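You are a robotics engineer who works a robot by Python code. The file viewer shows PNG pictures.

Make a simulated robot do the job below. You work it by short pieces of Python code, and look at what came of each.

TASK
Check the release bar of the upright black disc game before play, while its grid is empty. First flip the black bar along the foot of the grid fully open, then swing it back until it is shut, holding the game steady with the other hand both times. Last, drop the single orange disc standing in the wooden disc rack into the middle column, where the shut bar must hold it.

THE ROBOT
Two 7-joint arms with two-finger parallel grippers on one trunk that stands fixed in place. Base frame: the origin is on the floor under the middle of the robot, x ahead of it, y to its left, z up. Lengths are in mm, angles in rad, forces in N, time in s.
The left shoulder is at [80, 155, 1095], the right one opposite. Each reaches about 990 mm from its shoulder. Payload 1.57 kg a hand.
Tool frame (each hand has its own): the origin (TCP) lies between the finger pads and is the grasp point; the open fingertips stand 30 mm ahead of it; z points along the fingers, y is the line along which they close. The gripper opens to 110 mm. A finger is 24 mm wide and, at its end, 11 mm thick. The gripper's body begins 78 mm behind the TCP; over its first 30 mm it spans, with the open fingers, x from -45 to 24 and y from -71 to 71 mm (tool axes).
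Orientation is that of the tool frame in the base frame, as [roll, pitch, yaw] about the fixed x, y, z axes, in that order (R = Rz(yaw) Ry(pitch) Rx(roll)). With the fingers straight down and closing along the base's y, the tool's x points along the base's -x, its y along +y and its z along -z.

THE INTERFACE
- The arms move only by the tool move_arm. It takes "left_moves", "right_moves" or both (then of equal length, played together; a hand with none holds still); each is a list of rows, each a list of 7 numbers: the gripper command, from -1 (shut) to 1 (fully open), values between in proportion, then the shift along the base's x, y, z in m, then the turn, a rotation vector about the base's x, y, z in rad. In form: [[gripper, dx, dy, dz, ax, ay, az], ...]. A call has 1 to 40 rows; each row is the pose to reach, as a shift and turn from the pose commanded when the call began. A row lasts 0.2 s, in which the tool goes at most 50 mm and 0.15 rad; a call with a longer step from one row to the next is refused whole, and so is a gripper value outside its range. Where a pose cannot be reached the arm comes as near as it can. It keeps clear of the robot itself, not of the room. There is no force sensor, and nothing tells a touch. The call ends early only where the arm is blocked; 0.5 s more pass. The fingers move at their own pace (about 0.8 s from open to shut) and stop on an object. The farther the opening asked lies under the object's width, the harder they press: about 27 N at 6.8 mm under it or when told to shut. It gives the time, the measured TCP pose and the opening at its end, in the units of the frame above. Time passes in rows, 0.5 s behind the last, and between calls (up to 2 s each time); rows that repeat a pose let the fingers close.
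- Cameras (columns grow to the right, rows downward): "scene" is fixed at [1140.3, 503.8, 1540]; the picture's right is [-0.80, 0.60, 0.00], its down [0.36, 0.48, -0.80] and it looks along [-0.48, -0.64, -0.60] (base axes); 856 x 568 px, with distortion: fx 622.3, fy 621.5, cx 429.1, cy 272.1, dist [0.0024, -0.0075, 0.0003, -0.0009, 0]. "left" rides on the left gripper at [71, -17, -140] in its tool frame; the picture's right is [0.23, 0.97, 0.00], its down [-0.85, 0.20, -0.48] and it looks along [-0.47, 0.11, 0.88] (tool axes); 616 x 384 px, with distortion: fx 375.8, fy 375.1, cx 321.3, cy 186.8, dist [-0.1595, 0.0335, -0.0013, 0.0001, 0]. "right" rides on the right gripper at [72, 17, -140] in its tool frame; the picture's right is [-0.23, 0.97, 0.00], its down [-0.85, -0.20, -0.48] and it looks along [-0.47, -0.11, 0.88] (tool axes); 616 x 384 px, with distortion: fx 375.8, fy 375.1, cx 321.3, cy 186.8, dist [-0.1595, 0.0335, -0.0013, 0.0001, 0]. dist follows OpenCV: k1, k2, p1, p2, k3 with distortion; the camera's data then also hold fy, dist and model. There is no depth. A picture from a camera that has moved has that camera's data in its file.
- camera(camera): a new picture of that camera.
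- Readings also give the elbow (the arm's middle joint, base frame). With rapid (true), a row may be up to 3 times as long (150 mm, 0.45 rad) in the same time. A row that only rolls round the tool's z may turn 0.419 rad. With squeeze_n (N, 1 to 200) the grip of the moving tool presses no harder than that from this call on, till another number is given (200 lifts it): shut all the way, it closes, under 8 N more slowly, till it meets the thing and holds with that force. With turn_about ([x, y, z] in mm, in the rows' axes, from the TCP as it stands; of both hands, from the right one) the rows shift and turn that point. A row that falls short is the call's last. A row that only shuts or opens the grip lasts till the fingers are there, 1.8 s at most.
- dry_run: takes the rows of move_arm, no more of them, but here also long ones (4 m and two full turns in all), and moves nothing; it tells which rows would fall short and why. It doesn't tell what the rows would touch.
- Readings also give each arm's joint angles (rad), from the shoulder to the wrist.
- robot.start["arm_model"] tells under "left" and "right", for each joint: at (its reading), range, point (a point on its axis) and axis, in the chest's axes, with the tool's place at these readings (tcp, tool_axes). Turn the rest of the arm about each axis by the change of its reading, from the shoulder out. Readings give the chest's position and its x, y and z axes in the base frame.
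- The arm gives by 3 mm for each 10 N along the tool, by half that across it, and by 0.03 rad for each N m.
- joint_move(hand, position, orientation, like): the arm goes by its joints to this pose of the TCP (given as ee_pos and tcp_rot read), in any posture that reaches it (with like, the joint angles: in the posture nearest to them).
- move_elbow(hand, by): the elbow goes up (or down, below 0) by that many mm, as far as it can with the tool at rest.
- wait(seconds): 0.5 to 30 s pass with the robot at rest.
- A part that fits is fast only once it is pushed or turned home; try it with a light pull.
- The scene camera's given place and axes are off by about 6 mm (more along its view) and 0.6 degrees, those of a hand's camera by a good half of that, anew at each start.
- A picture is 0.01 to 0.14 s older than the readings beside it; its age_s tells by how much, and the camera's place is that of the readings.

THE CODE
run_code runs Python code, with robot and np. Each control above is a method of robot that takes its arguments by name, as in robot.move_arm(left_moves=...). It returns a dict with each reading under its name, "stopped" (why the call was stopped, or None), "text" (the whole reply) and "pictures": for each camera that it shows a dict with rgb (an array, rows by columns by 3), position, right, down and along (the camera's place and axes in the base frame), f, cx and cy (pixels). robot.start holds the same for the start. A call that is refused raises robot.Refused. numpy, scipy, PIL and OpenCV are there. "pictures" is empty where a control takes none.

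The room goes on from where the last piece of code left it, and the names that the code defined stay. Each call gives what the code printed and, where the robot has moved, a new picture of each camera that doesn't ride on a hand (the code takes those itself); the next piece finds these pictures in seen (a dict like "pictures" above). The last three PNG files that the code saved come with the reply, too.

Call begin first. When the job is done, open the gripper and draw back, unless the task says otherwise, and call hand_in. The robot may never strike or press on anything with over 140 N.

Request:
begin()

```text
The code runs in /workdir/runs/start0.
time: 0.0
left_ee_pos: [494.6, 137.7, 1279.5]
left_tcp_rot: [3.141, -0.002, -3.141]
left_finger_gap: 110.1
left_joint angles: [-0.178, 0.082, 0.03, 1.503, -0.159, 1.587, 0.208]
left_elbow: [147.0, 204.5, 1480.2]
right_ee_pos: [513.1, -361.7, 1220.5]
right_tcp_rot: [-3.142, -0.001, -3.141]
right_finger_gap: 109.9
right_joint angles: [0.321, 0.169, -0.003, 1.461, -0.152, 1.461, -0.311]
right_elbow: [177.9, -247.8, 1466.0]
chest position: [82.6, 0.0, 1094.0]
chest axes: [[1.0, 0.0, -0.0026], [0.0, 1.0, 0.0004], [0.0026, -0.0004, 1.0]]
at 0 s; pictures: scene
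```

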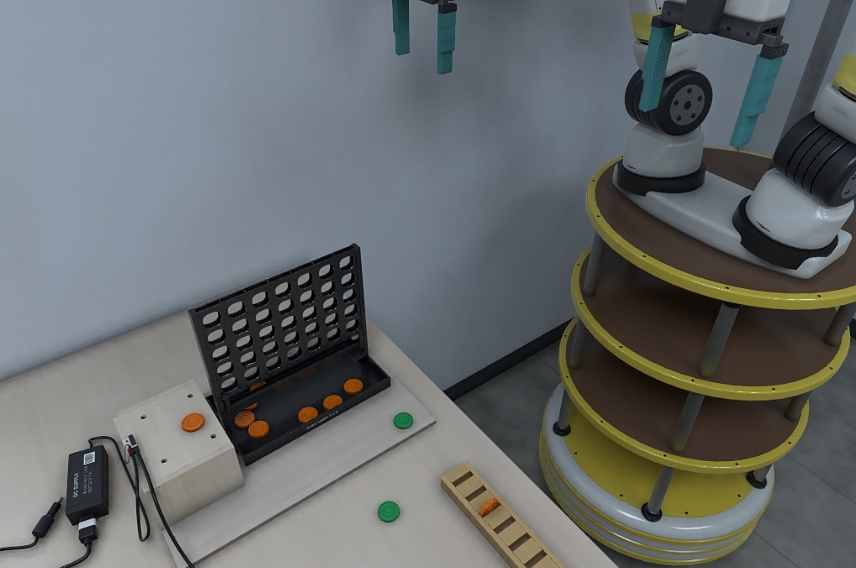

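```python
from PIL import Image
import cv2
print({k:(v if k not in('pictures',) else None) for k,v in robot.start.items()})
s=robot.start['pictures']['scene']
print({k:v for k,v in s.items() if k!='rgb'})
im=Image.fromarray(s['rgb']).crop((100,220,480,568)).resize((1330,1218),Image.LANCZOS); im.save('a.png')
for c in ['left','right']:
    r=robot.camera(camera=c)
    p=r['pictures'][c]
    print({k:v for k,v in p.items() if k!='rgb'})
    Image.fromarray(p['rgb']).resize((1232,768),Image.LANCZOS).save(c+'.png')
```

```text
{'stopped': None, 'text': 'time: 0.0\nleft_ee_pos: [494.6, 137.7, 1279.5]\nleft_tcp_rot: [3.141, -0.002, -3.141]\nleft_finger_gap: 110.1\nleft_joint angles: [-0.178, 0.082, 0.03, 1.503, -0.159, 1.587, 0.208]\nleft_elbow: [147.0, 204.5, 1480.2]\nright_ee_pos: [513.1, -361.7, 1220.5]\nright_tcp_rot: [-3.142, -0.001, -3.141]\nright_finger_gap: 109.9\nright_joint angles: [0.321, 0.169, -0.003, 1.461, -0.152, 1.461, -0.311]\nright_elbow: [177.9, -247.8, 1466.0]\nchest position: [82.6, 0.0, 1094.0]\nchest axes: [[1.0, 0.0, -0.0026], [0.0, 1.0, 0.0004], [0.0026, -0.0004, 1.0]]', 'time': 0.0, 'left_ee_pos': [494.6, 137.7, 1279.5], 'left_tcp_rot': [3.141, -0.002, -3.141], 'left_finger_gap': 110.1, 'left_joint angles': [-0.178, 0.082, 0.03, 1.503, -0.159, 1.587, 0.208], 'left_elbow': [147.0, 204.5, 1480.2], 'right_ee_pos': [513.1, -361.7, 1220.5], 'right_tcp_rot': [-3.142, -0.001, -3.141], 'right_finger_gap': 109.9, 'right_joint angles': [0.321, 0.169, -0.003, 1.461, -0.152, 1.461, -0.311], 'right_elbow': [177.9, -247.8, 1466.0], 'chest position': [82.6, 0.0, 1094.0], 'chest axes': [[1.0, 0.0, -0.0026], [0.0, 1.0, 0.0004], [0.0026, -0.0004, 1.0]], 'pictures': None, 'arm_model': {'left': {'at': [-0.17767, 0.08273, 0.03002, 1.5036, -0.15935, 1.58685, 0.20752], 'range':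 [[-2.25147, 2.25147], [-1.46608, 2.05949], [-2.56563, 2.56563], [0.03491, 2.56563], [-2.86234, 2.86234], [-2.00713, 2.00713], [-3.00197, 3.00197]], 'point': [[-2.5, 131.5, -147.8], [-2.9, 155.5, 0.3], [6.4, 172.5, 116.3], [65.6, 203.9, 385.3], [175.0, 187.1, 425.6], [406.3, 138.4, 430.4], [406.6, 138.4, 360.4]], 'axis': [[-0.0026, 0.1597, 0.9871], [0.1772, 0.9716, -0.1567], [-0.0787, -0.1448, -0.9863], [0.2066, 0.9656, -0.1582], [-0.9783, 0.206, -0.0202], [0.206, 0.9785, 0.0005], [-0.0042, 0.0004, 1.0]], 'slides': [False, False, False, False, False, False, False], 'tcp': [407.3, 138.3, 187.4], 'tool_axes': [[-1.0, 0.0, -0.0042], [0.0, 1.0, -0.0004], [0.0042, -0.0004, -1.0]]}, 'right': {'at': [0.32062, 0.1686, -0.00279, 1.46014, -0.15167, 1.46136, -0.31067], 'range': [[-2.25147, 2.25147], [-1.46608, 2.05949], [-2.56563, 2.56563], [0.03491, 2.56563], [-2.86234, 2.86234], [-2.00713, 2.00713], [-3.00197, 3.00197]], 'point': [[-2.5, -130.7, -147.7], [-2.9, -154.5, 0.4], [15.5, -179.1, 114.0], [94.6, -247.3, 370.8], [202.0, -288.0, 397.0], [425.9, -359.9, 372.1], [426.2, -359.9, 302.1]], 'axis': [[0.0026, 0.1589, -0.9873], [0.3148, 0.937, 0.1516], [0.1566, -0.2088, 0.9653], [0.3174, 0.9362, 0.151], [0.9468, -0.3041, -0.1051], [0.3058, 0.9521, 0.0009], [0.0042, -0.0004, -1.0]], 'slides': [False, False, False, False, False, False, False], 'tcp': [426.9, -360.0, 129.1], 'tool_axes': [[-1.0, 0.0001, -0.0042], [0.0001, 1.0, -0.0004], [0.0042, -0.0004, -1.0]]}}}
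{'position': array([1140.3,  503.8, 1540. ]), 'right': array([-0.7995,  0.6007,  0.    ]), 'down': array([ 0.3593,  0.4783, -0.8014]), 'along': array([-0.4813, -0.6407, -0.5982]), 'f': 622.3, 'cx': 429.1, 'cy': 272.1, 'fy': 621.5, 'dist': array([ 0.0024, -0.0075,  0.0003, -0.0009,  0.    ]), 'model': 'radial', 'age_s': 0.035}
{'position': array([ 422. ,  121. , 1419.6]), 'right': array([-2.264e-01,  9.740e-01,  1.000e-04]), 'down': array([0.8563, 0.1991, 0.4765]), 'along': array([ 0.4641,  0.1079, -0.8791]), 'f': 375.8, 'cx': 321.3, 'cy': 186.8, 'fy': 375.1, 'dist': array([-1.595e-01,  3.350e-02, -1.300e-03,  1.000e-04,  0.000e+00]), 'model': 'radial', 'age_s': 0.05}
{'position': array([ 443.1, -344.5, 1362.4]), 'right': array([ 2.280e-01,  9.736e-01, -3.000e-04]), 'down': array([ 0.8548, -0.2001,  0.4788]), 'along': array([ 0.4662, -0.1094, -0.8779]), 'f': 375.8, 'cx': 321.3, 'cy': 186.8, 'fy': 375.1, 'dist': array([-1.595e-01,  3.350e-02, -1.300e-03,  1.000e-04,  0.000e+00]), 'model': 'radial', 'age_s': 0.031}
at 0 s; pictures: a.png, left.png, right.png
```

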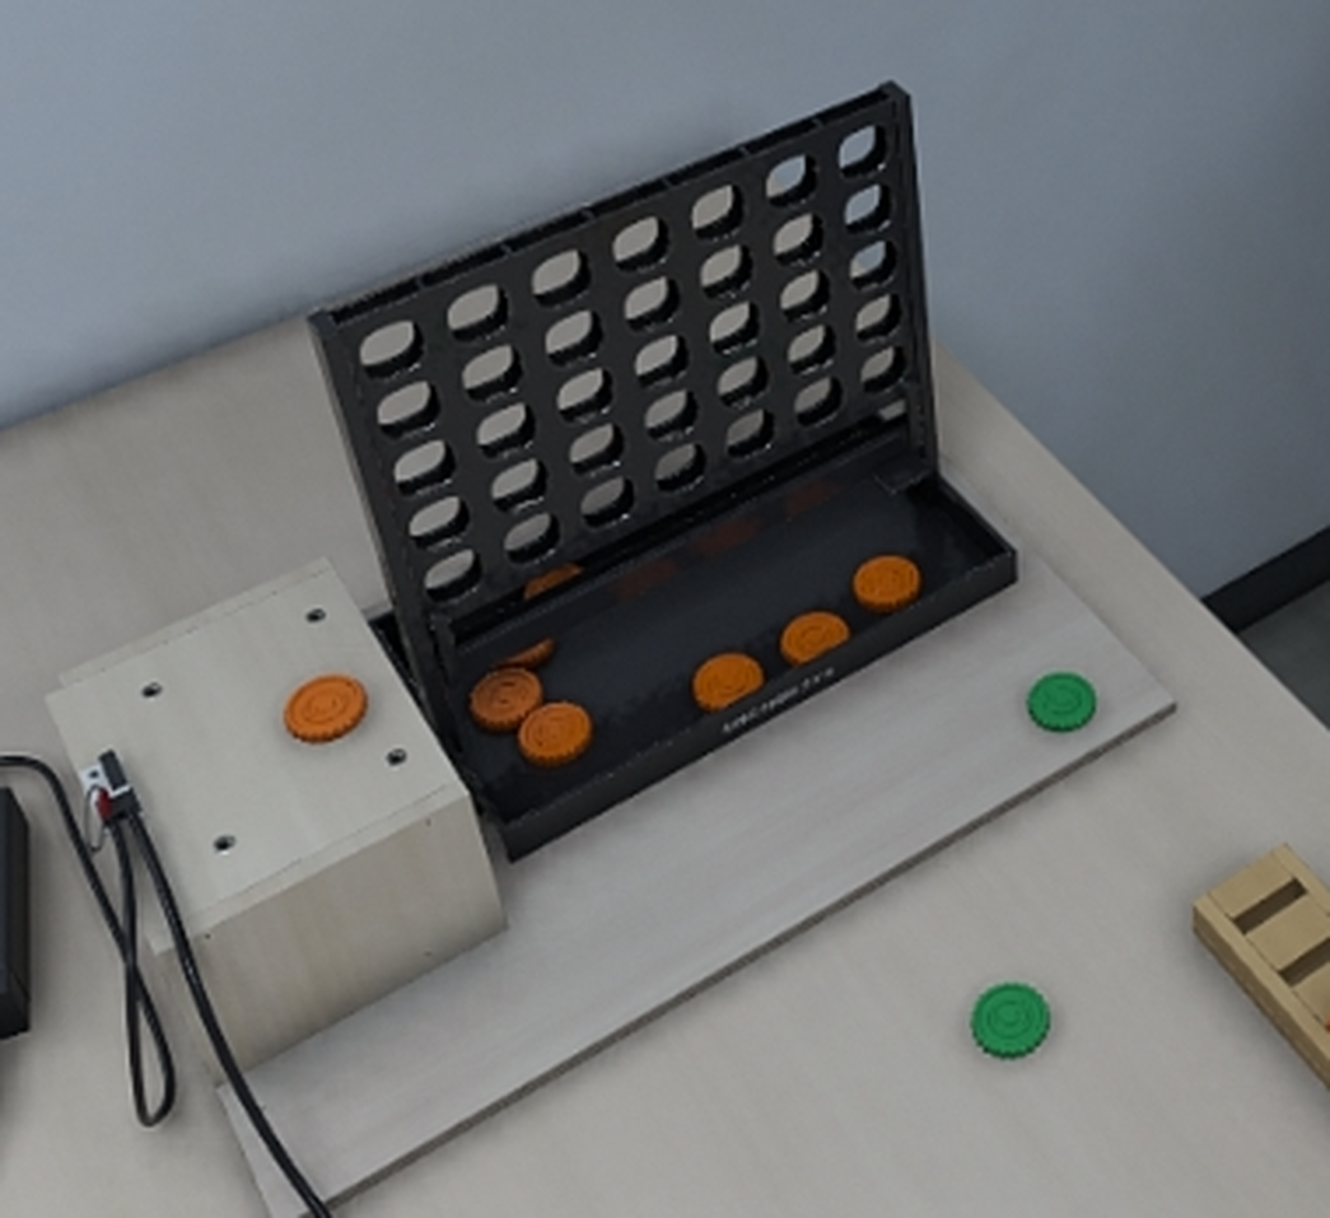

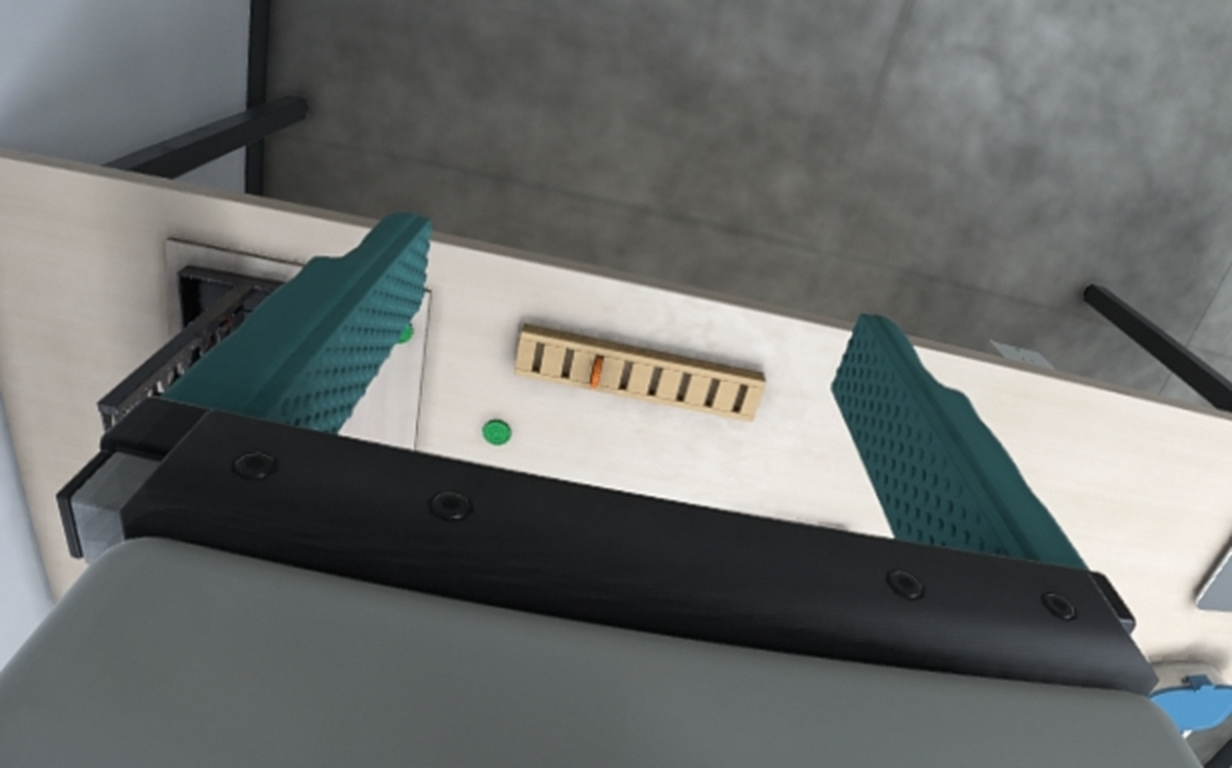

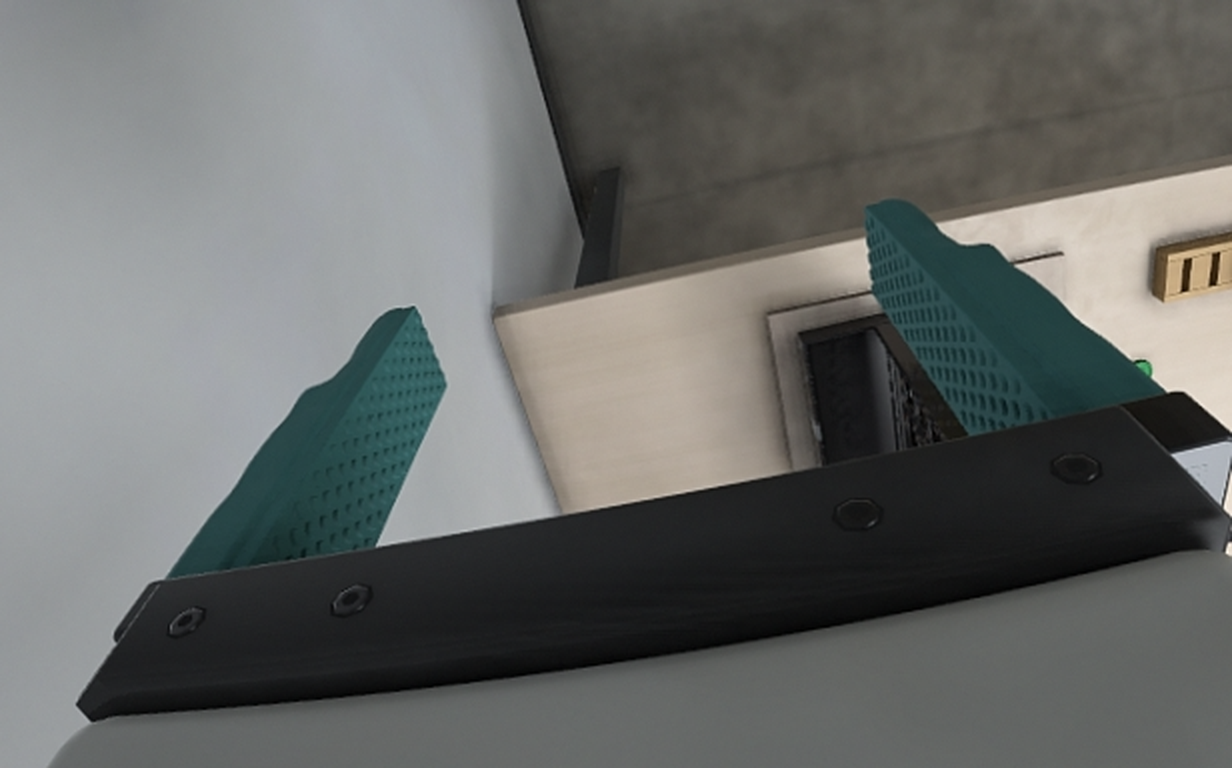

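```python
from scipy.spatial.transform import Rotation as Rot
np.set_printoptions(precision=3,suppress=True,linewidth=150)
def Kof(p): return np.array([[p['f'],0,p['cx']],[0,p.get('fy',p['f']),p['cy']],[0,0,1.]])
def Rof(p):
    M=np.array([p['right'],p['down'],p['along']],float)
    U,_,Vt=np.linalg.svd(M); return U@Vt
def ray(p,uv):
    n=cv2.undistortPointsIter(np.array([[uv]],float),Kof(p),np.array(p['dist'],float),None,None,(cv2.TERM_CRITERIA_COUNT|cv2.TERM_CRITERIA_EPS,100,1e-9))[0,0]
    d=Rof(p).T@np.array([n[0],n[1],1.]); return np.array(p['position'],float),d/np.linalg.norm(d)
def proj(p,P):
    P=np.atleast_2d(np.array(P,float)); Q=(P-np.array(p['position']))@Rof(p).T
    uv,_=cv2.projectPoints(Q.reshape(-1,1,3),np.zeros(3),np.zeros(3),Kof(p),np.array(p['dist'],float))
    return uv.reshape(-1,2)
def onplane(p,uv,val,ax=2):
    o,d=ray(p,uv); return o+d*(val-o[ax])/d[ax]
def tri(obs):
    A=np.zeros((3,3));b=np.zeros(3);rs=[]
    for p,uv in obs:
        o,d=ray(p,uv);M=np.eye(3)-np.outer(d,d);A+=M;b+=M@o;rs.append((o,d))
    X=np.linalg.solve(A,b)
    return X,[round(float(np.linalg.norm(np.cross(X-o,d))),1) for o,d in rs]
def cam(c): return robot.camera(camera=c)['pictures'][c]
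def save(p,name,box=None,sc=2,gamma=1.0):
    a=p['rgb']
    if gamma!=1: a=(255*(a/255.)**gamma).astype(np.uint8)
    im=Image.fromarray(a)
    if box: im=im.crop(box)
    im.resize((int(im.width*sc),int(im.height*sc)),Image.BICUBIC).save(name)
S0=robot.start['pictures']['scene']; L0=cam('left'); R0=cam('right')
print('green',tri([(S0,(388.5,511)),(L0,(248,216))]))
print('orange',tri([(S0,(489,507)),(L0,(298.5,186))]))
print('board corner',tri([(S0,(436,421.5)),(L0,(215.5,145)),(R0,(531,126))]))
print('grid top near',tri([(S0,(357,245)),(L0,(51,203))]))
save(S0,'a.png',(170,230,410,480),5,0.55)
```

```text
green (array([884.308,  66.996, 743.252]), [0.6, 0.6])
orange (array([776.409, 157.255, 764.072]), [0.3, 0.3])
board corner (array([735.15 , -19.982, 742.884]), [2.0, 1.2, 2.4])
grid top near (array([ 754.397, -194.524, 1002.722]), [0.6, 0.6])
at 0 s; pictures: a.png
```

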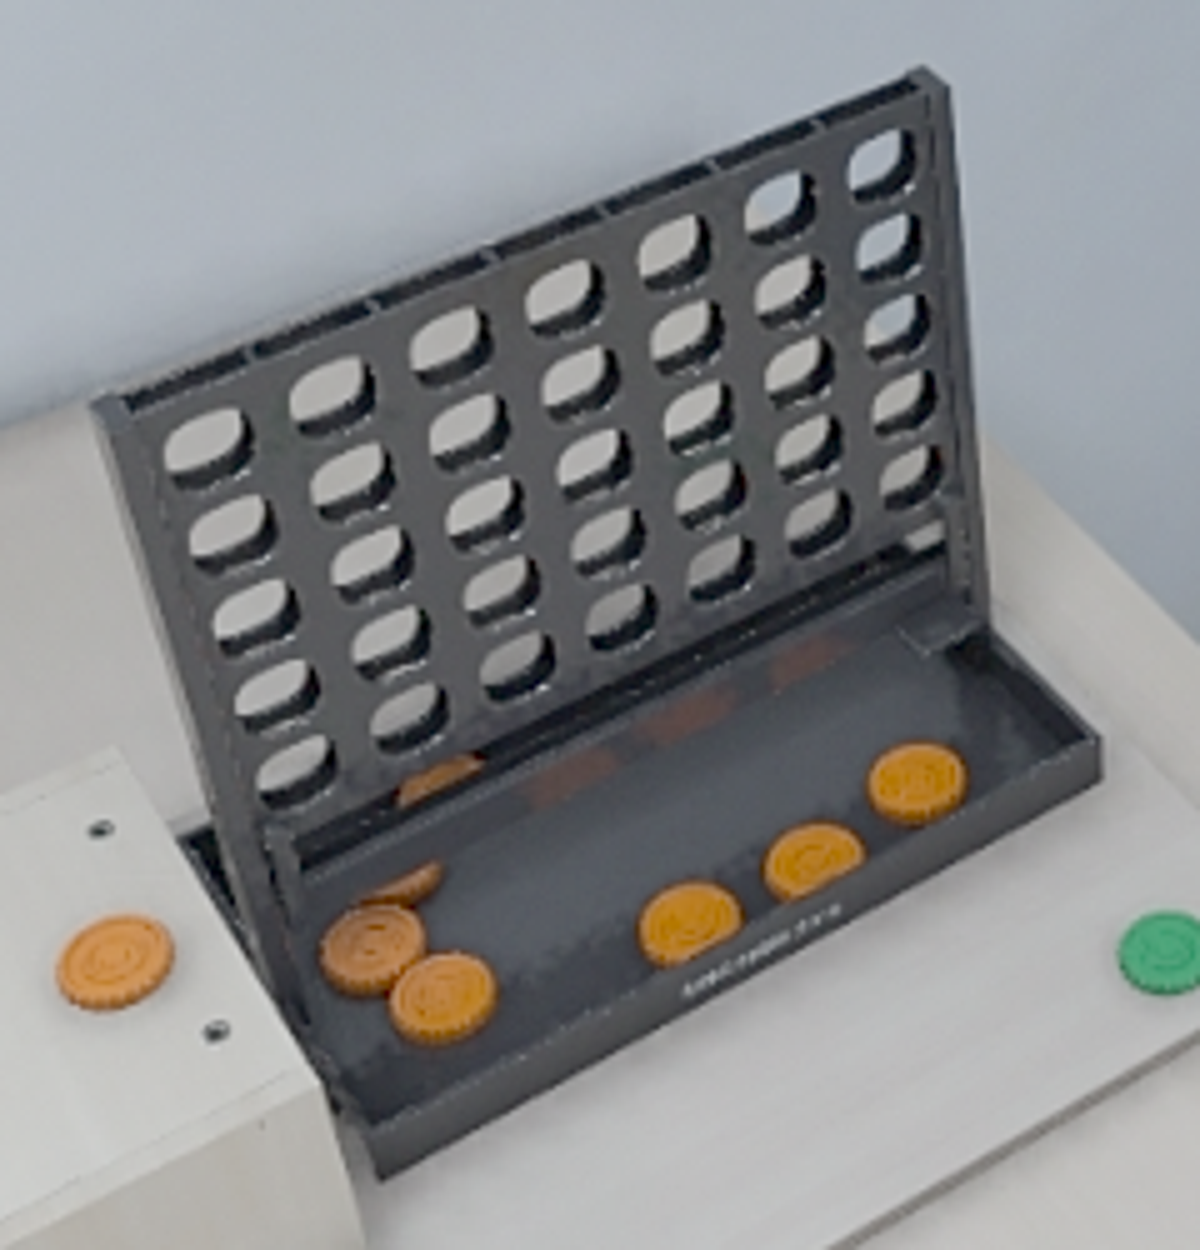

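```python
def sc(u,v): return (170+(u+.5)/5-.5,230+(v+.5)/5-.5)
for n,uv,z in [('top far front',sc(112,418),1002),('top far back',sc(92,400),1002),('top near front',sc(945,85),1002),('top near back',sc(922,66),1002),
   ('tray front near bottom',sc(1103,778),743),('tray front far bottom',sc(382,1180),743),('tray front near top',sc(1100,738),765),('tray front far top',sc(376,1130),765),('tray back far top',sc(180,833),765)]:
    print(n,onplane(S0,uv,z))
for n,uv in [('tab a',sc(897,628)),('tab b',sc(925,655)),('tab c',sc(980,622)),('tab d',sc(945,600)),('bar top far',sc(300,878)),('bar top near',sc(945,555)),('hinge far',sc(285,832))]:
    print(n,[onplane(S0,uv,y,1) for y in (-190,-175,-160)])
def Rrpy(rpy): return Rot.from_euler('xyz',rpy).as_matrix()
state={}
def upd(r):
    for h in('left','right'):
        if h+'_ee_pos' in r:
            state[h]=dict(p=np.array(r[h+'_ee_pos']),R=Rrpy(r[h+'_tcp_rot']),gap=r[h+'_finger_gap'],q=r[h+'_joint angles'],elbow=r[h+'_elbow'])
upd(robot.start)
cmd={h:dict(p=state[h]['p'].copy(),R=state[h]['R'].copy(),g=1.0) for h in state}
def g_of(gap): return gap/110*2-1
def mkrows(h,wps,step=35,rstep=0.12):
    p0=cmd[h]['p'];R0=cmd[h]['R'];p=p0;R=R0;g=cmd[h]['g'];rows=[]
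    for w in wps:
        p1=np.array(w[0],float) if w[0] is not None else p; R1=w[1] if w[1] is not None else R; g1=w[2] if len(w)>2 and w[2] is not None else g
        rv=Rot.from_matrix(R1@R.T).as_rotvec()
        n=max(1,int(np.ceil(np.linalg.norm(p1-p)/step)),int(np.ceil(np.linalg.norm(rv)/rstep)))
        for i in range(1,n+1):
            pi=p+(p1-p)*i/n;Ri=Rot.from_rotvec(rv*i/n).as_matrix()@R
            rows.append([float(g1)]+list((pi-p0)/1000)+list(Rot.from_matrix(Ri@R0.T).as_rotvec()))
        p,R,g=p1,R1,g1
    return [[float(x) for x in r] for r in rows],p,R,g
def show(h):
    s=state[h];print(h,'p',s['p'],'err',s['p']-cmd[h]['p'],'rerr',Rot.from_matrix(s['R']@cmd[h]['R'].T).as_rotvec(),'gap',s['gap'],'q',s['q'],'elbow',s['elbow'])
def move(h,wps,step=35,rstep=0.12,**kw):
    rows,p,R,g=mkrows(h,wps,step,rstep)
    assert len(rows)<=40,len(rows)
    r=robot.move_arm(**{h+'_moves':rows},**kw);upd(r)
    cmd[h]=dict(p=p,R=R,g=g)
    if r['stopped']: print('STOPPED',r['stopped'],r['text'])
    show(h);return r
def dry(h,wps,step=35,rstep=0.12):
    rows,p,R,g=mkrows(h,wps,step,rstep)
    r=robot.dry_run(**{h+'_moves':rows});print(r['text']);return r
def Rzy(z,y):
    z=np.array(z,float);z/=np.linalg.norm(z);y=np.array(y,float);y-=z*(y@z);y/=np.linalg.norm(y);return np.array([np.cross(y,z),y,z]).T
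def Rzx(z,x):
    z=np.array(z,float);z/=np.linalg.norm(z);x=np.array(x,float);x-=z*(x@z);x/=np.linalg.norm(x);return np.array([x,np.cross(z,x),z]).T
print(cmd)
```

```text
top far front [1013.565 -188.358 1002.   ]
top far back [1015.193 -198.836 1002.   ]
top near front [ 754.37  -189.336 1002.   ]
top near back [ 754.557 -202.461 1002.   ]
tray front near bottom [ 748.175 -129.539  743.   ]
tray front far bottom [1013.624 -124.845  743.   ]
tray front near top [ 749.576 -127.825  765.   ]
tray front far top [1011.294 -125.144  765.   ]
tray back far top [1014.621 -273.978  765.   ]
tab a [array([ 789.739, -190.   ,  791.824]), array([ 797.318, -175.   ,  808.   ]), array([ 804.897, -160.   ,  824.175])]
tab b [array([ 780.159, -190.   ,  773.235]), array([ 787.946, -175.   ,  789.813]), array([ 795.732, -160.   ,  806.39 ])]
tab c [array([ 757.572, -190.   ,  775.824]), array([ 765.846, -175.   ,  792.345]), array([ 774.121, -160.   ,  808.867])]
tab d [array([ 770.439, -190.   ,  793.825]), array([ 778.435, -175.   ,  809.957]), array([ 786.432, -160.   ,  826.089])]
bar top far [array([ 999.301, -190.   ,  809.226]), array([1002.349, -175.   ,  825.025]), array([1005.398, -160.   ,  840.825])]
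bar top near [array([ 768.847, -190.   ,  813.968]), array([ 776.878, -175.   ,  829.665]), array([ 784.909, -160.   ,  845.362])]
hinge far [array([ 999.831, -190.   ,  830.162]), array([1002.867, -175.   ,  845.509]), array([1005.904, -160.   ,  860.855])]
{'left': {'p': array([ 494.6,  137.7, 1279.5]), 'R': array([[-1.   , -0.001, -0.002],
       [-0.001,  1.   ,  0.001],
       [ 0.002,  0.001, -1.   ]]), 'g': 1.0}, 'right': {'p': array([ 513.1, -361.7, 1220.5]), 'R': array([[-1.   , -0.001, -0.001],
       [-0.001,  1.   ,  0.   ],
       [ 0.001,  0.   , -1.   ]]), 'g': 1.0}}
at 0 s; pictures: none, as the robot has not moved
```

```python
CAMP={'left':np.array([71,-17,-140.]),'right':np.array([72,17,-140.])}
def lookpose(h,C,T,ang=16,up=False):
    C=np.array(C,float);d=np.array(T,float)-C;d/=np.linalg.norm(d)
    dn=np.array([0,0,-1.]);dn-=d*(dn@d);dn/=np.linalg.norm(dn)
    if up: dn=-dn
    a=np.radians(ang)
    z=d*np.cos(a)+dn*np.sin(a);x=dn*np.cos(a)-d*np.sin(a)
    R=Rzx(z,x);return C-R@CAMP[h],R
p,R=lookpose('left',(720,50,1000),(830,-190,810))
print(p,R)
dry('left',[(p+[0,0,100],R),(p,R)])
```

```text
[794.803 -72.404 934.032] [[-0.327  0.909  0.258]
 [ 0.714  0.417 -0.563]
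 [-0.619  0.    -0.785]]
every row is in reach
at 0 s; pictures: scene
```

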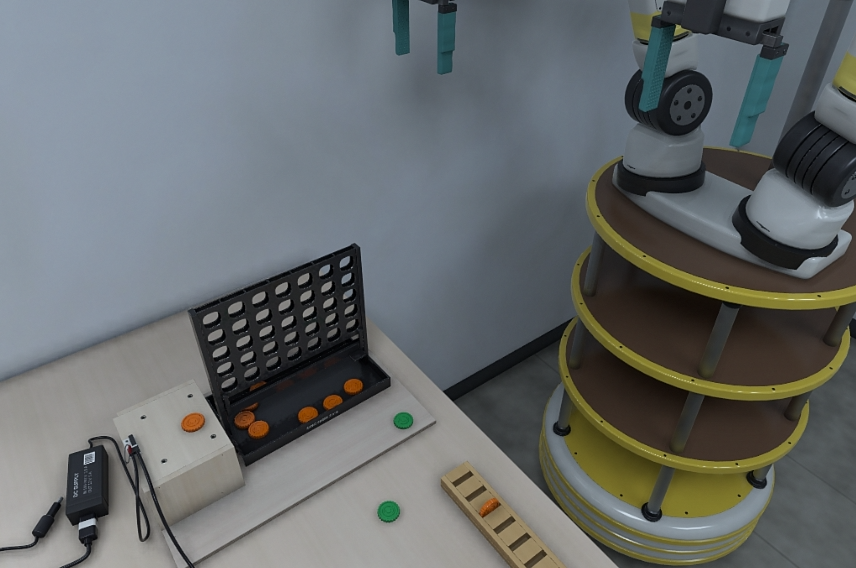

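```python
move('left',[(p+[0,0,100],R),(p,R)])
L1=cam('left');save(L1,'a.png',None,2.5,0.6)
```

```text
left p [793.9 -73.  935.3] err [-0.903 -0.596  1.268] rerr [-0.001 -0.001 -0.003] gap 110.1 q [0.084, 1.019, 0.436, 1.206, 0.086, 0.632, -1.134] elbow [432.9, 194.9, 1267.8]
at 4 s; pictures: scene, a.png
```

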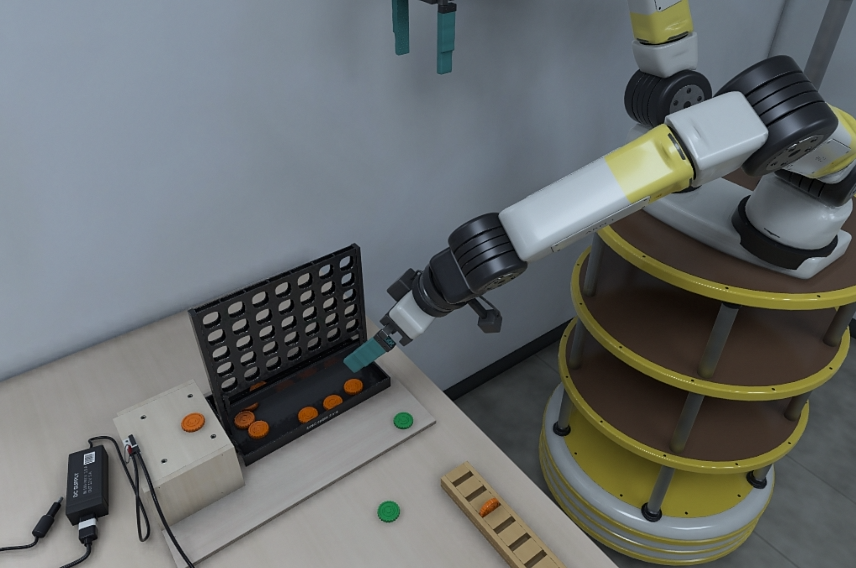

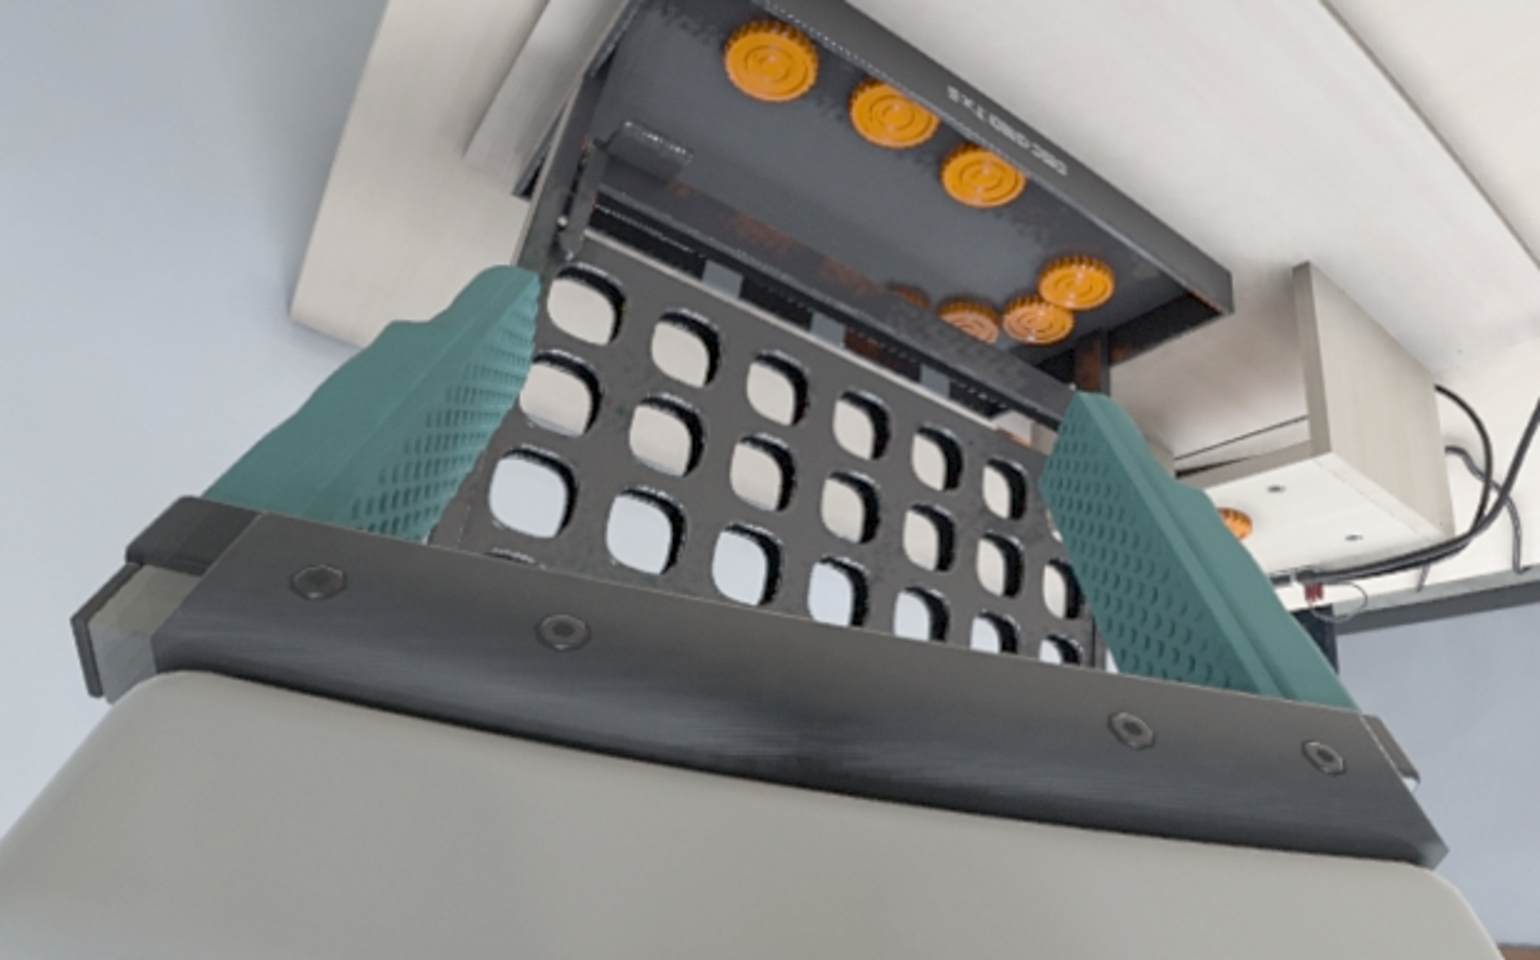

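```python
def virt(p,T,f=2000,W=1200,H=900,up=(0,0,1),gamma=0.6,name=None,gain=1.0):
    C=np.array(p['position'],float);a=np.array(T,float)-C;a/=np.linalg.norm(a)
    r=np.cross(a,up);r/=np.linalg.norm(r);d=np.cross(a,r)
    v=dict(position=C,right=r,down=d,along=a,f=f,fy=f,cx=W/2,cy=H/2,dist=np.zeros(5))
    uu,vv=np.meshgrid(np.arange(W),np.arange(H))
    D=((uu-W/2)/f)[...,None]*r+((vv-H/2)/f)[...,None]*d+a
    Q=D@Rof(p).T;x=Q[...,0]/Q[...,2];y=Q[...,1]/Q[...,2];r2=x*x+y*y
    k1,k2,p1,p2,k3=p['dist'];s=1+k1*r2+k2*r2*r2
    xd=x*s+2*p1*x*y+p2*(r2+2*x*x);yd=y*s+p1*(r2+2*y*y)+2*p2*x*y
    K=Kof(p)
    im=cv2.remap(p['rgb'],(K[0,0]*xd+K[0,2]).astype(np.float32),(K[1,1]*yd+K[1,2]).astype(np.float32),cv2.INTER_CUBIC)
    v['rgb']=np.clip(255*gain*(im/255.)**gamma,0,255).astype(np.uint8)
    if name: Image.fromarray(v['rgb']).save(name)
    return v
V1=virt(L1,(790,-185,810),2600,name='a.png',gain=1.4)
p,R=lookpose('left',(690,-70,900),(790,-185,810),ang=14)
print(p,R)
dry('left',[(p,R)])
```

```text
[ 800.97  -171.708  852.345] [[-0.46   0.755  0.468]
 [ 0.53   0.656 -0.538]
 [-0.712 -0.    -0.702]]
every row is in reach
at 4 s; pictures: scene, a.png
```

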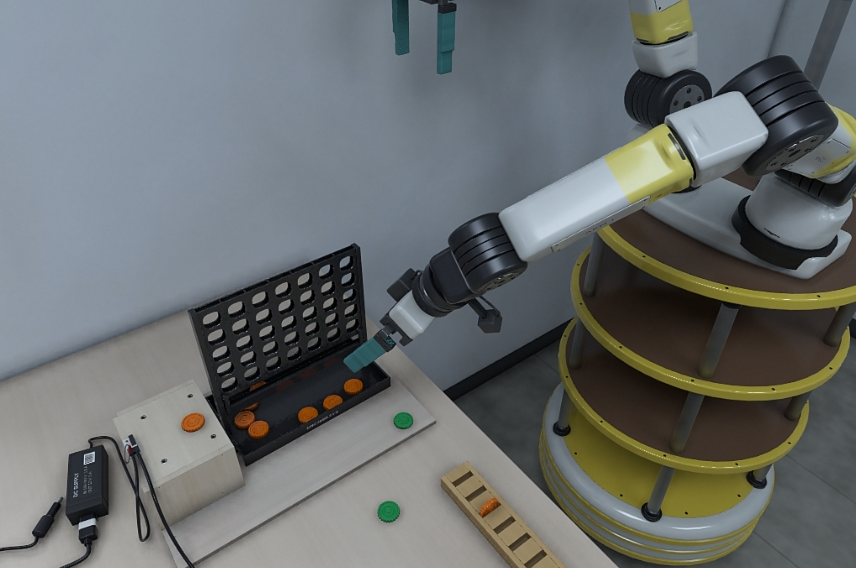

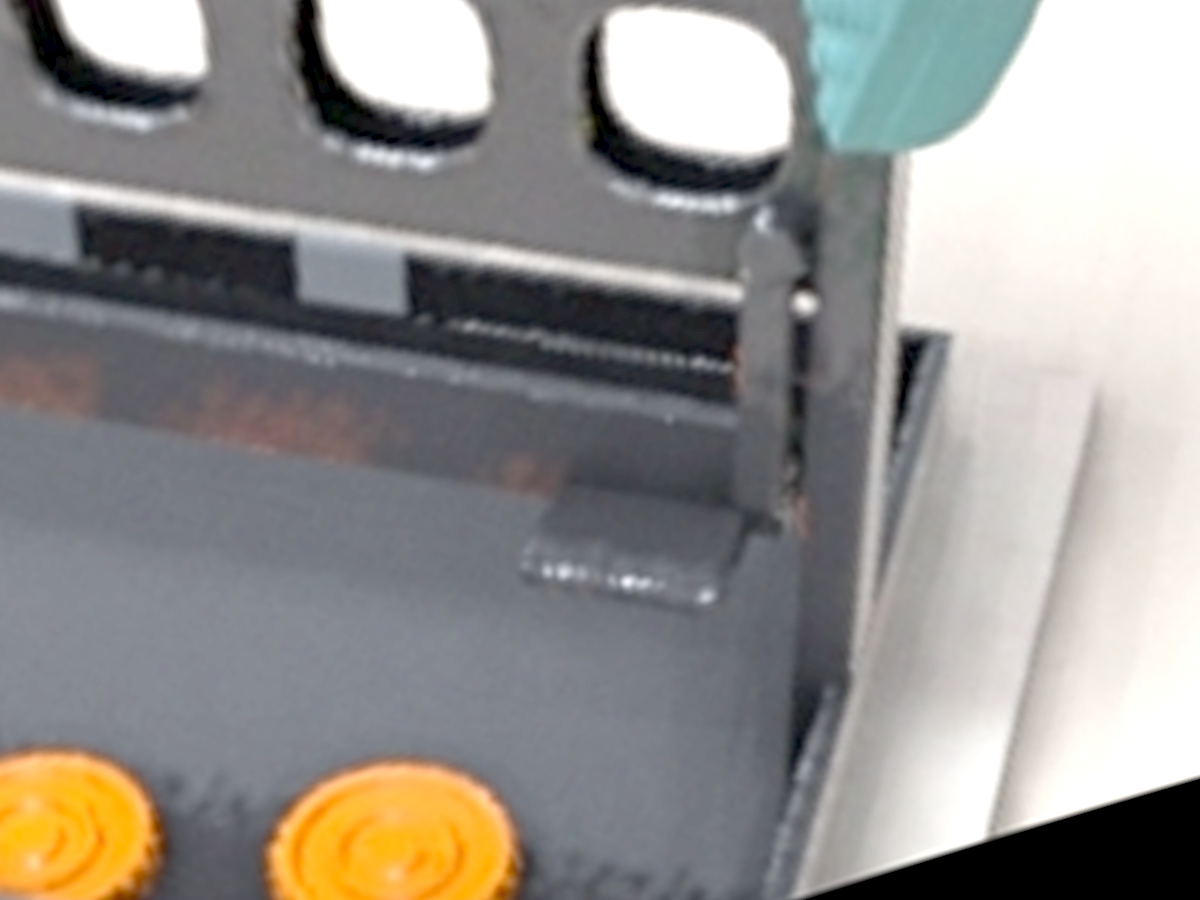

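```python
p,R=lookpose('left',(550,-70,860),(775,-180,810),ang=14)
print(p,R)
dry('left',[((720,-60,940),None),(p,R)])
```

```text
[ 698.435 -123.645  864.387] [[-0.384  0.439  0.812]
 [ 0.188  0.898 -0.397]
 [-0.904  0.    -0.427]]
every row is in reach
at 4 s; pictures: scene
```

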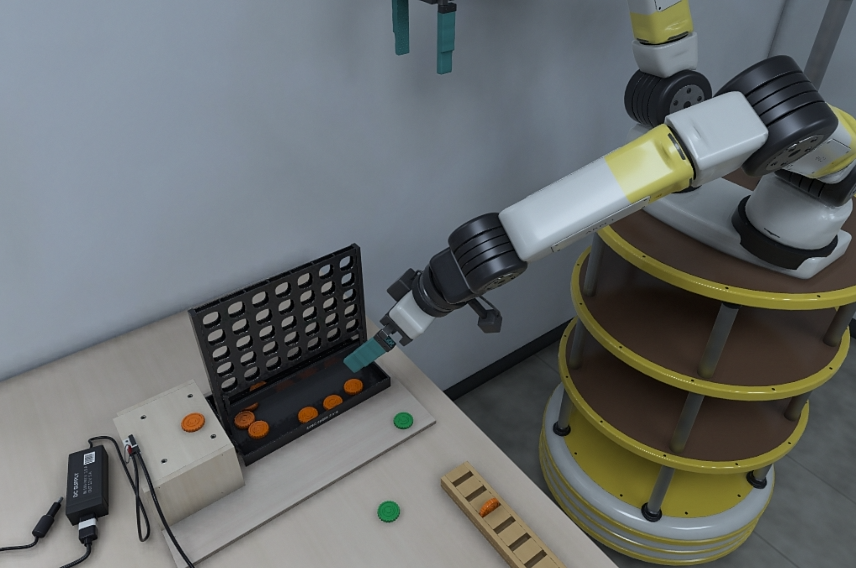

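```python
move('left',[((720,-60,940),None),(p,R)])
L2=cam('left');V2=virt(L2,(780,-180,810),2400,name='a.png',gain=1.3)
virt(L2,(780,-180,820),800,name='b.png',gain=1.0);
```

```text
left p [ 696.5 -124.1  865.9] err [-1.935 -0.455  1.513] rerr [ 0.001 -0.005 -0.003] gap 110.1 q [0.248, 1.21, 0.757, 1.986, 0.131, -0.939, -0.991] elbow [452.0, 239.1, 1195.8]
at 7 s; pictures: scene, a.png, b.png
```

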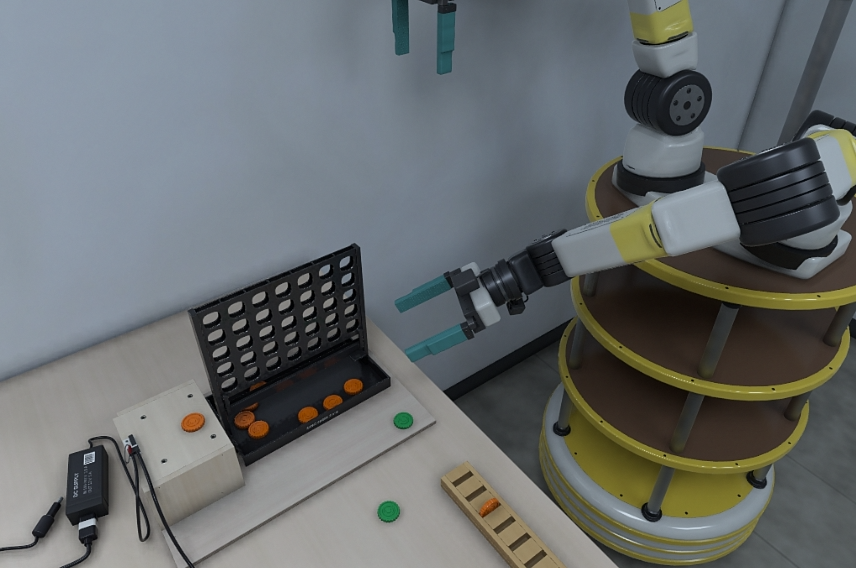

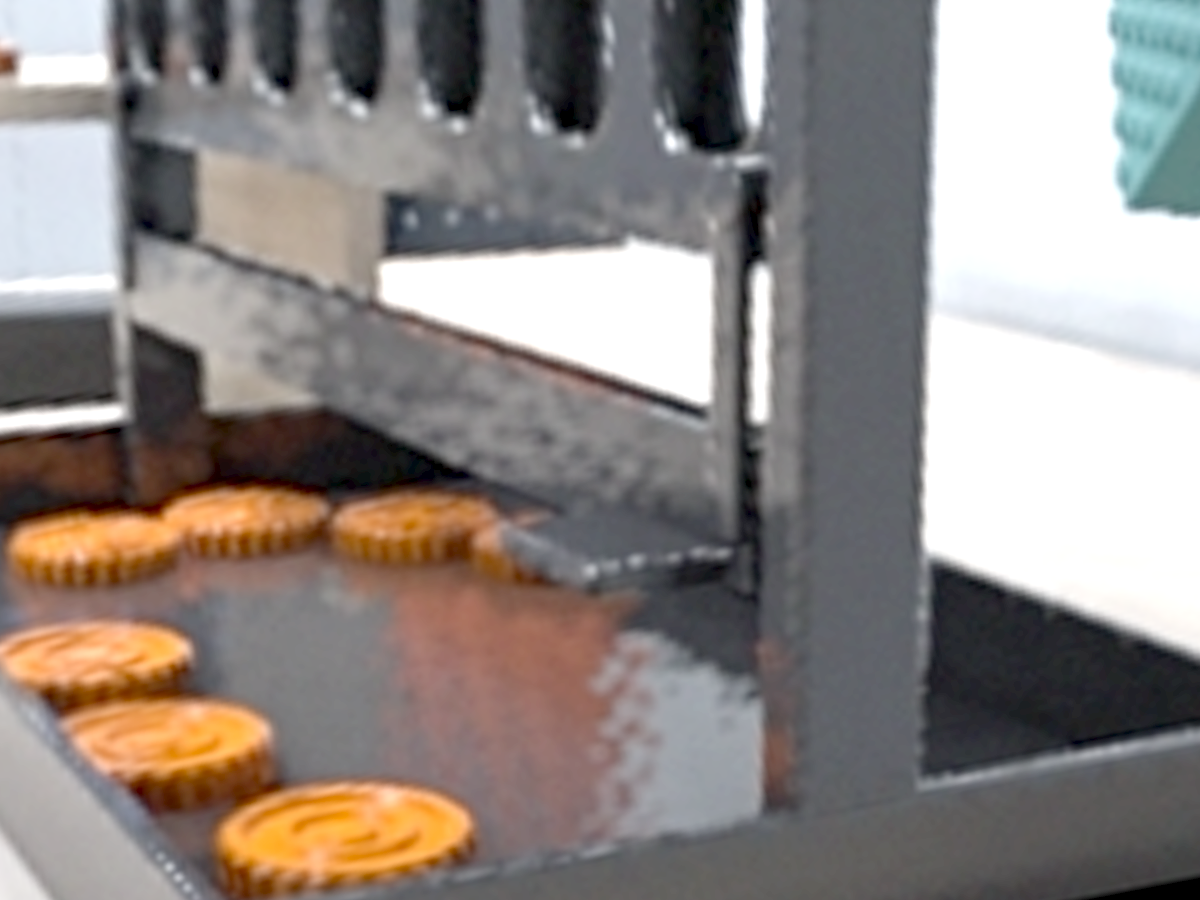

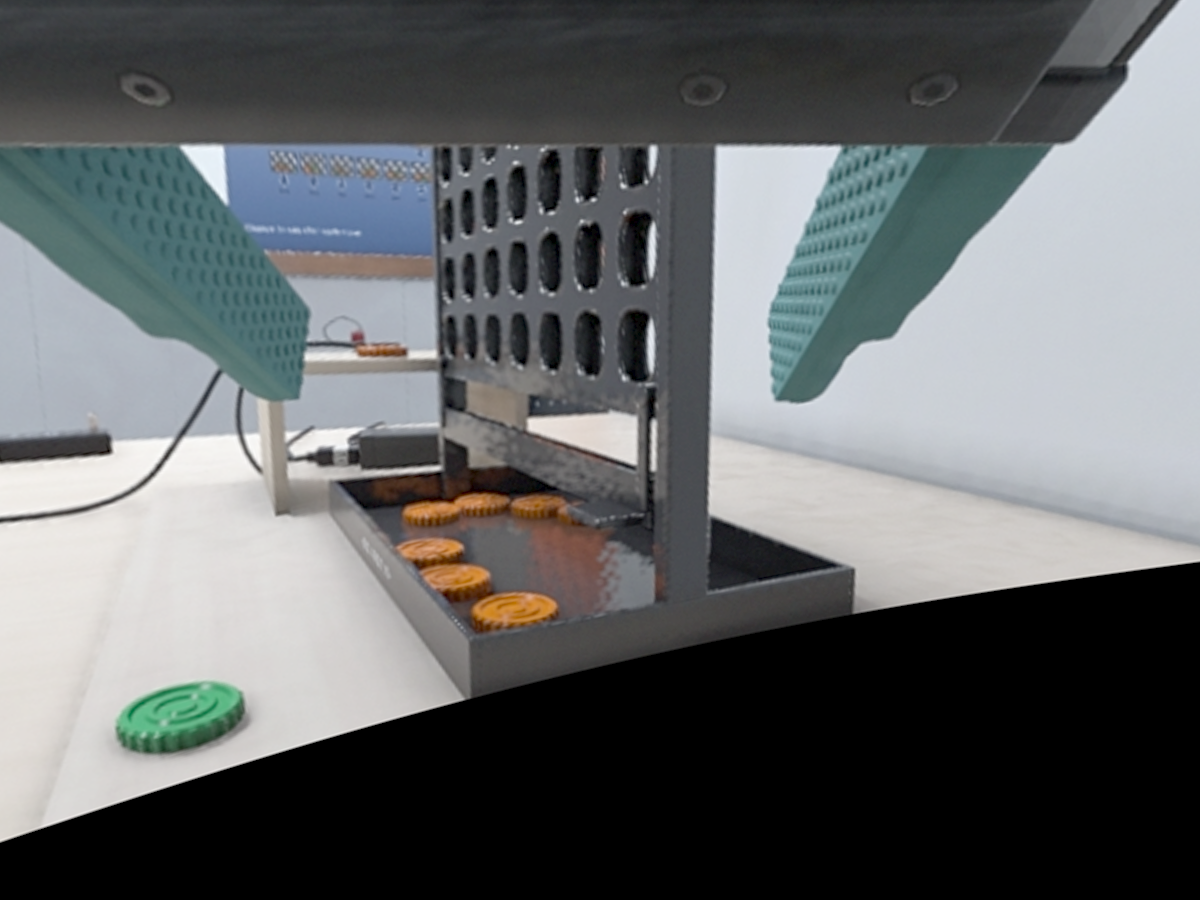

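```python
print('tab near front',tri([(V1,(714,597)),(V2,(587,570))]))
print('tab far front',tri([(V1,(525,565)),(V2,(503,525))]))
print('tab near root',tri([(V1,(745,512)),(V2,(728,548))]))
print('arm top',tri([(V1,(765,215)),(V2,(728,165))]))
print('bar top near',tri([(V1,(735,420)),(V2,(710,425))]))
print('post front foot outer',tri([(V1,(850,690)),(V2,(803,815))]))
p,R=lookpose('left',(770,45,870),(790,-180,805),ang=12)
print(p,R)
dry('left',[((700,-60,900),None),(p,R)])
```

```text
tab near front (array([ 773.148, -175.348,  798.74 ]), [0.2, 0.2])
tab far front (array([ 796.431, -175.332,  798.506]), [0.2, 0.2])
tab near root (array([ 773.512, -192.291,  798.929]), [0.3, 0.3])
arm top (array([ 772.934, -192.037,  841.489]), [0.5, 0.5])
bar top near (array([ 775.15 , -191.188,  812.91 ]), [0.3, 0.3])
post front foot outer (array([ 758.928, -193.509,  772.394]), [0.6, 0.6])
[ 800.829 -109.821  866.817] [[-0.042  0.996  0.078]
 [ 0.468  0.089 -0.879]
 [-0.883  0.    -0.47 ]]
every row is in reach
at 7 s; pictures: scene
```

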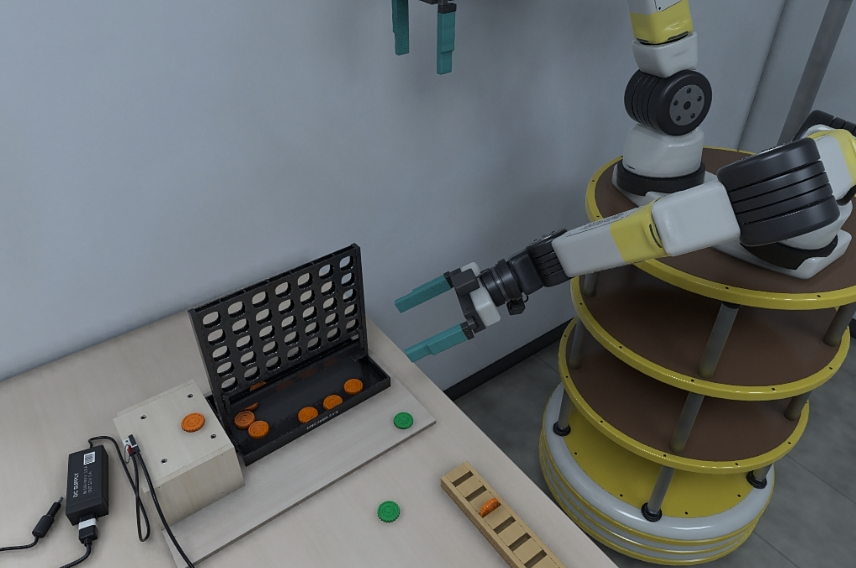

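```python
move('left',[((700,-60,900),None),(p,R)])
L3=cam('left');V3=virt(L3,(785,-185,815),2600,name='a.png',gain=1.3)
virt(L3,(800,-180,820),800,name='b.png',gain=1.0);
```

```text
left p [ 798.1 -109.5  866.2] err [-2.729  0.321 -0.617] rerr [-0.005  0.004 -0.007] gap 110.1 q [0.332, 1.627, 1.258, 0.829, -0.431, 0.956, -1.459] elbow [461.7, 238.9, 1044.1]
at 9 s; pictures: scene, a.png, b.png
```

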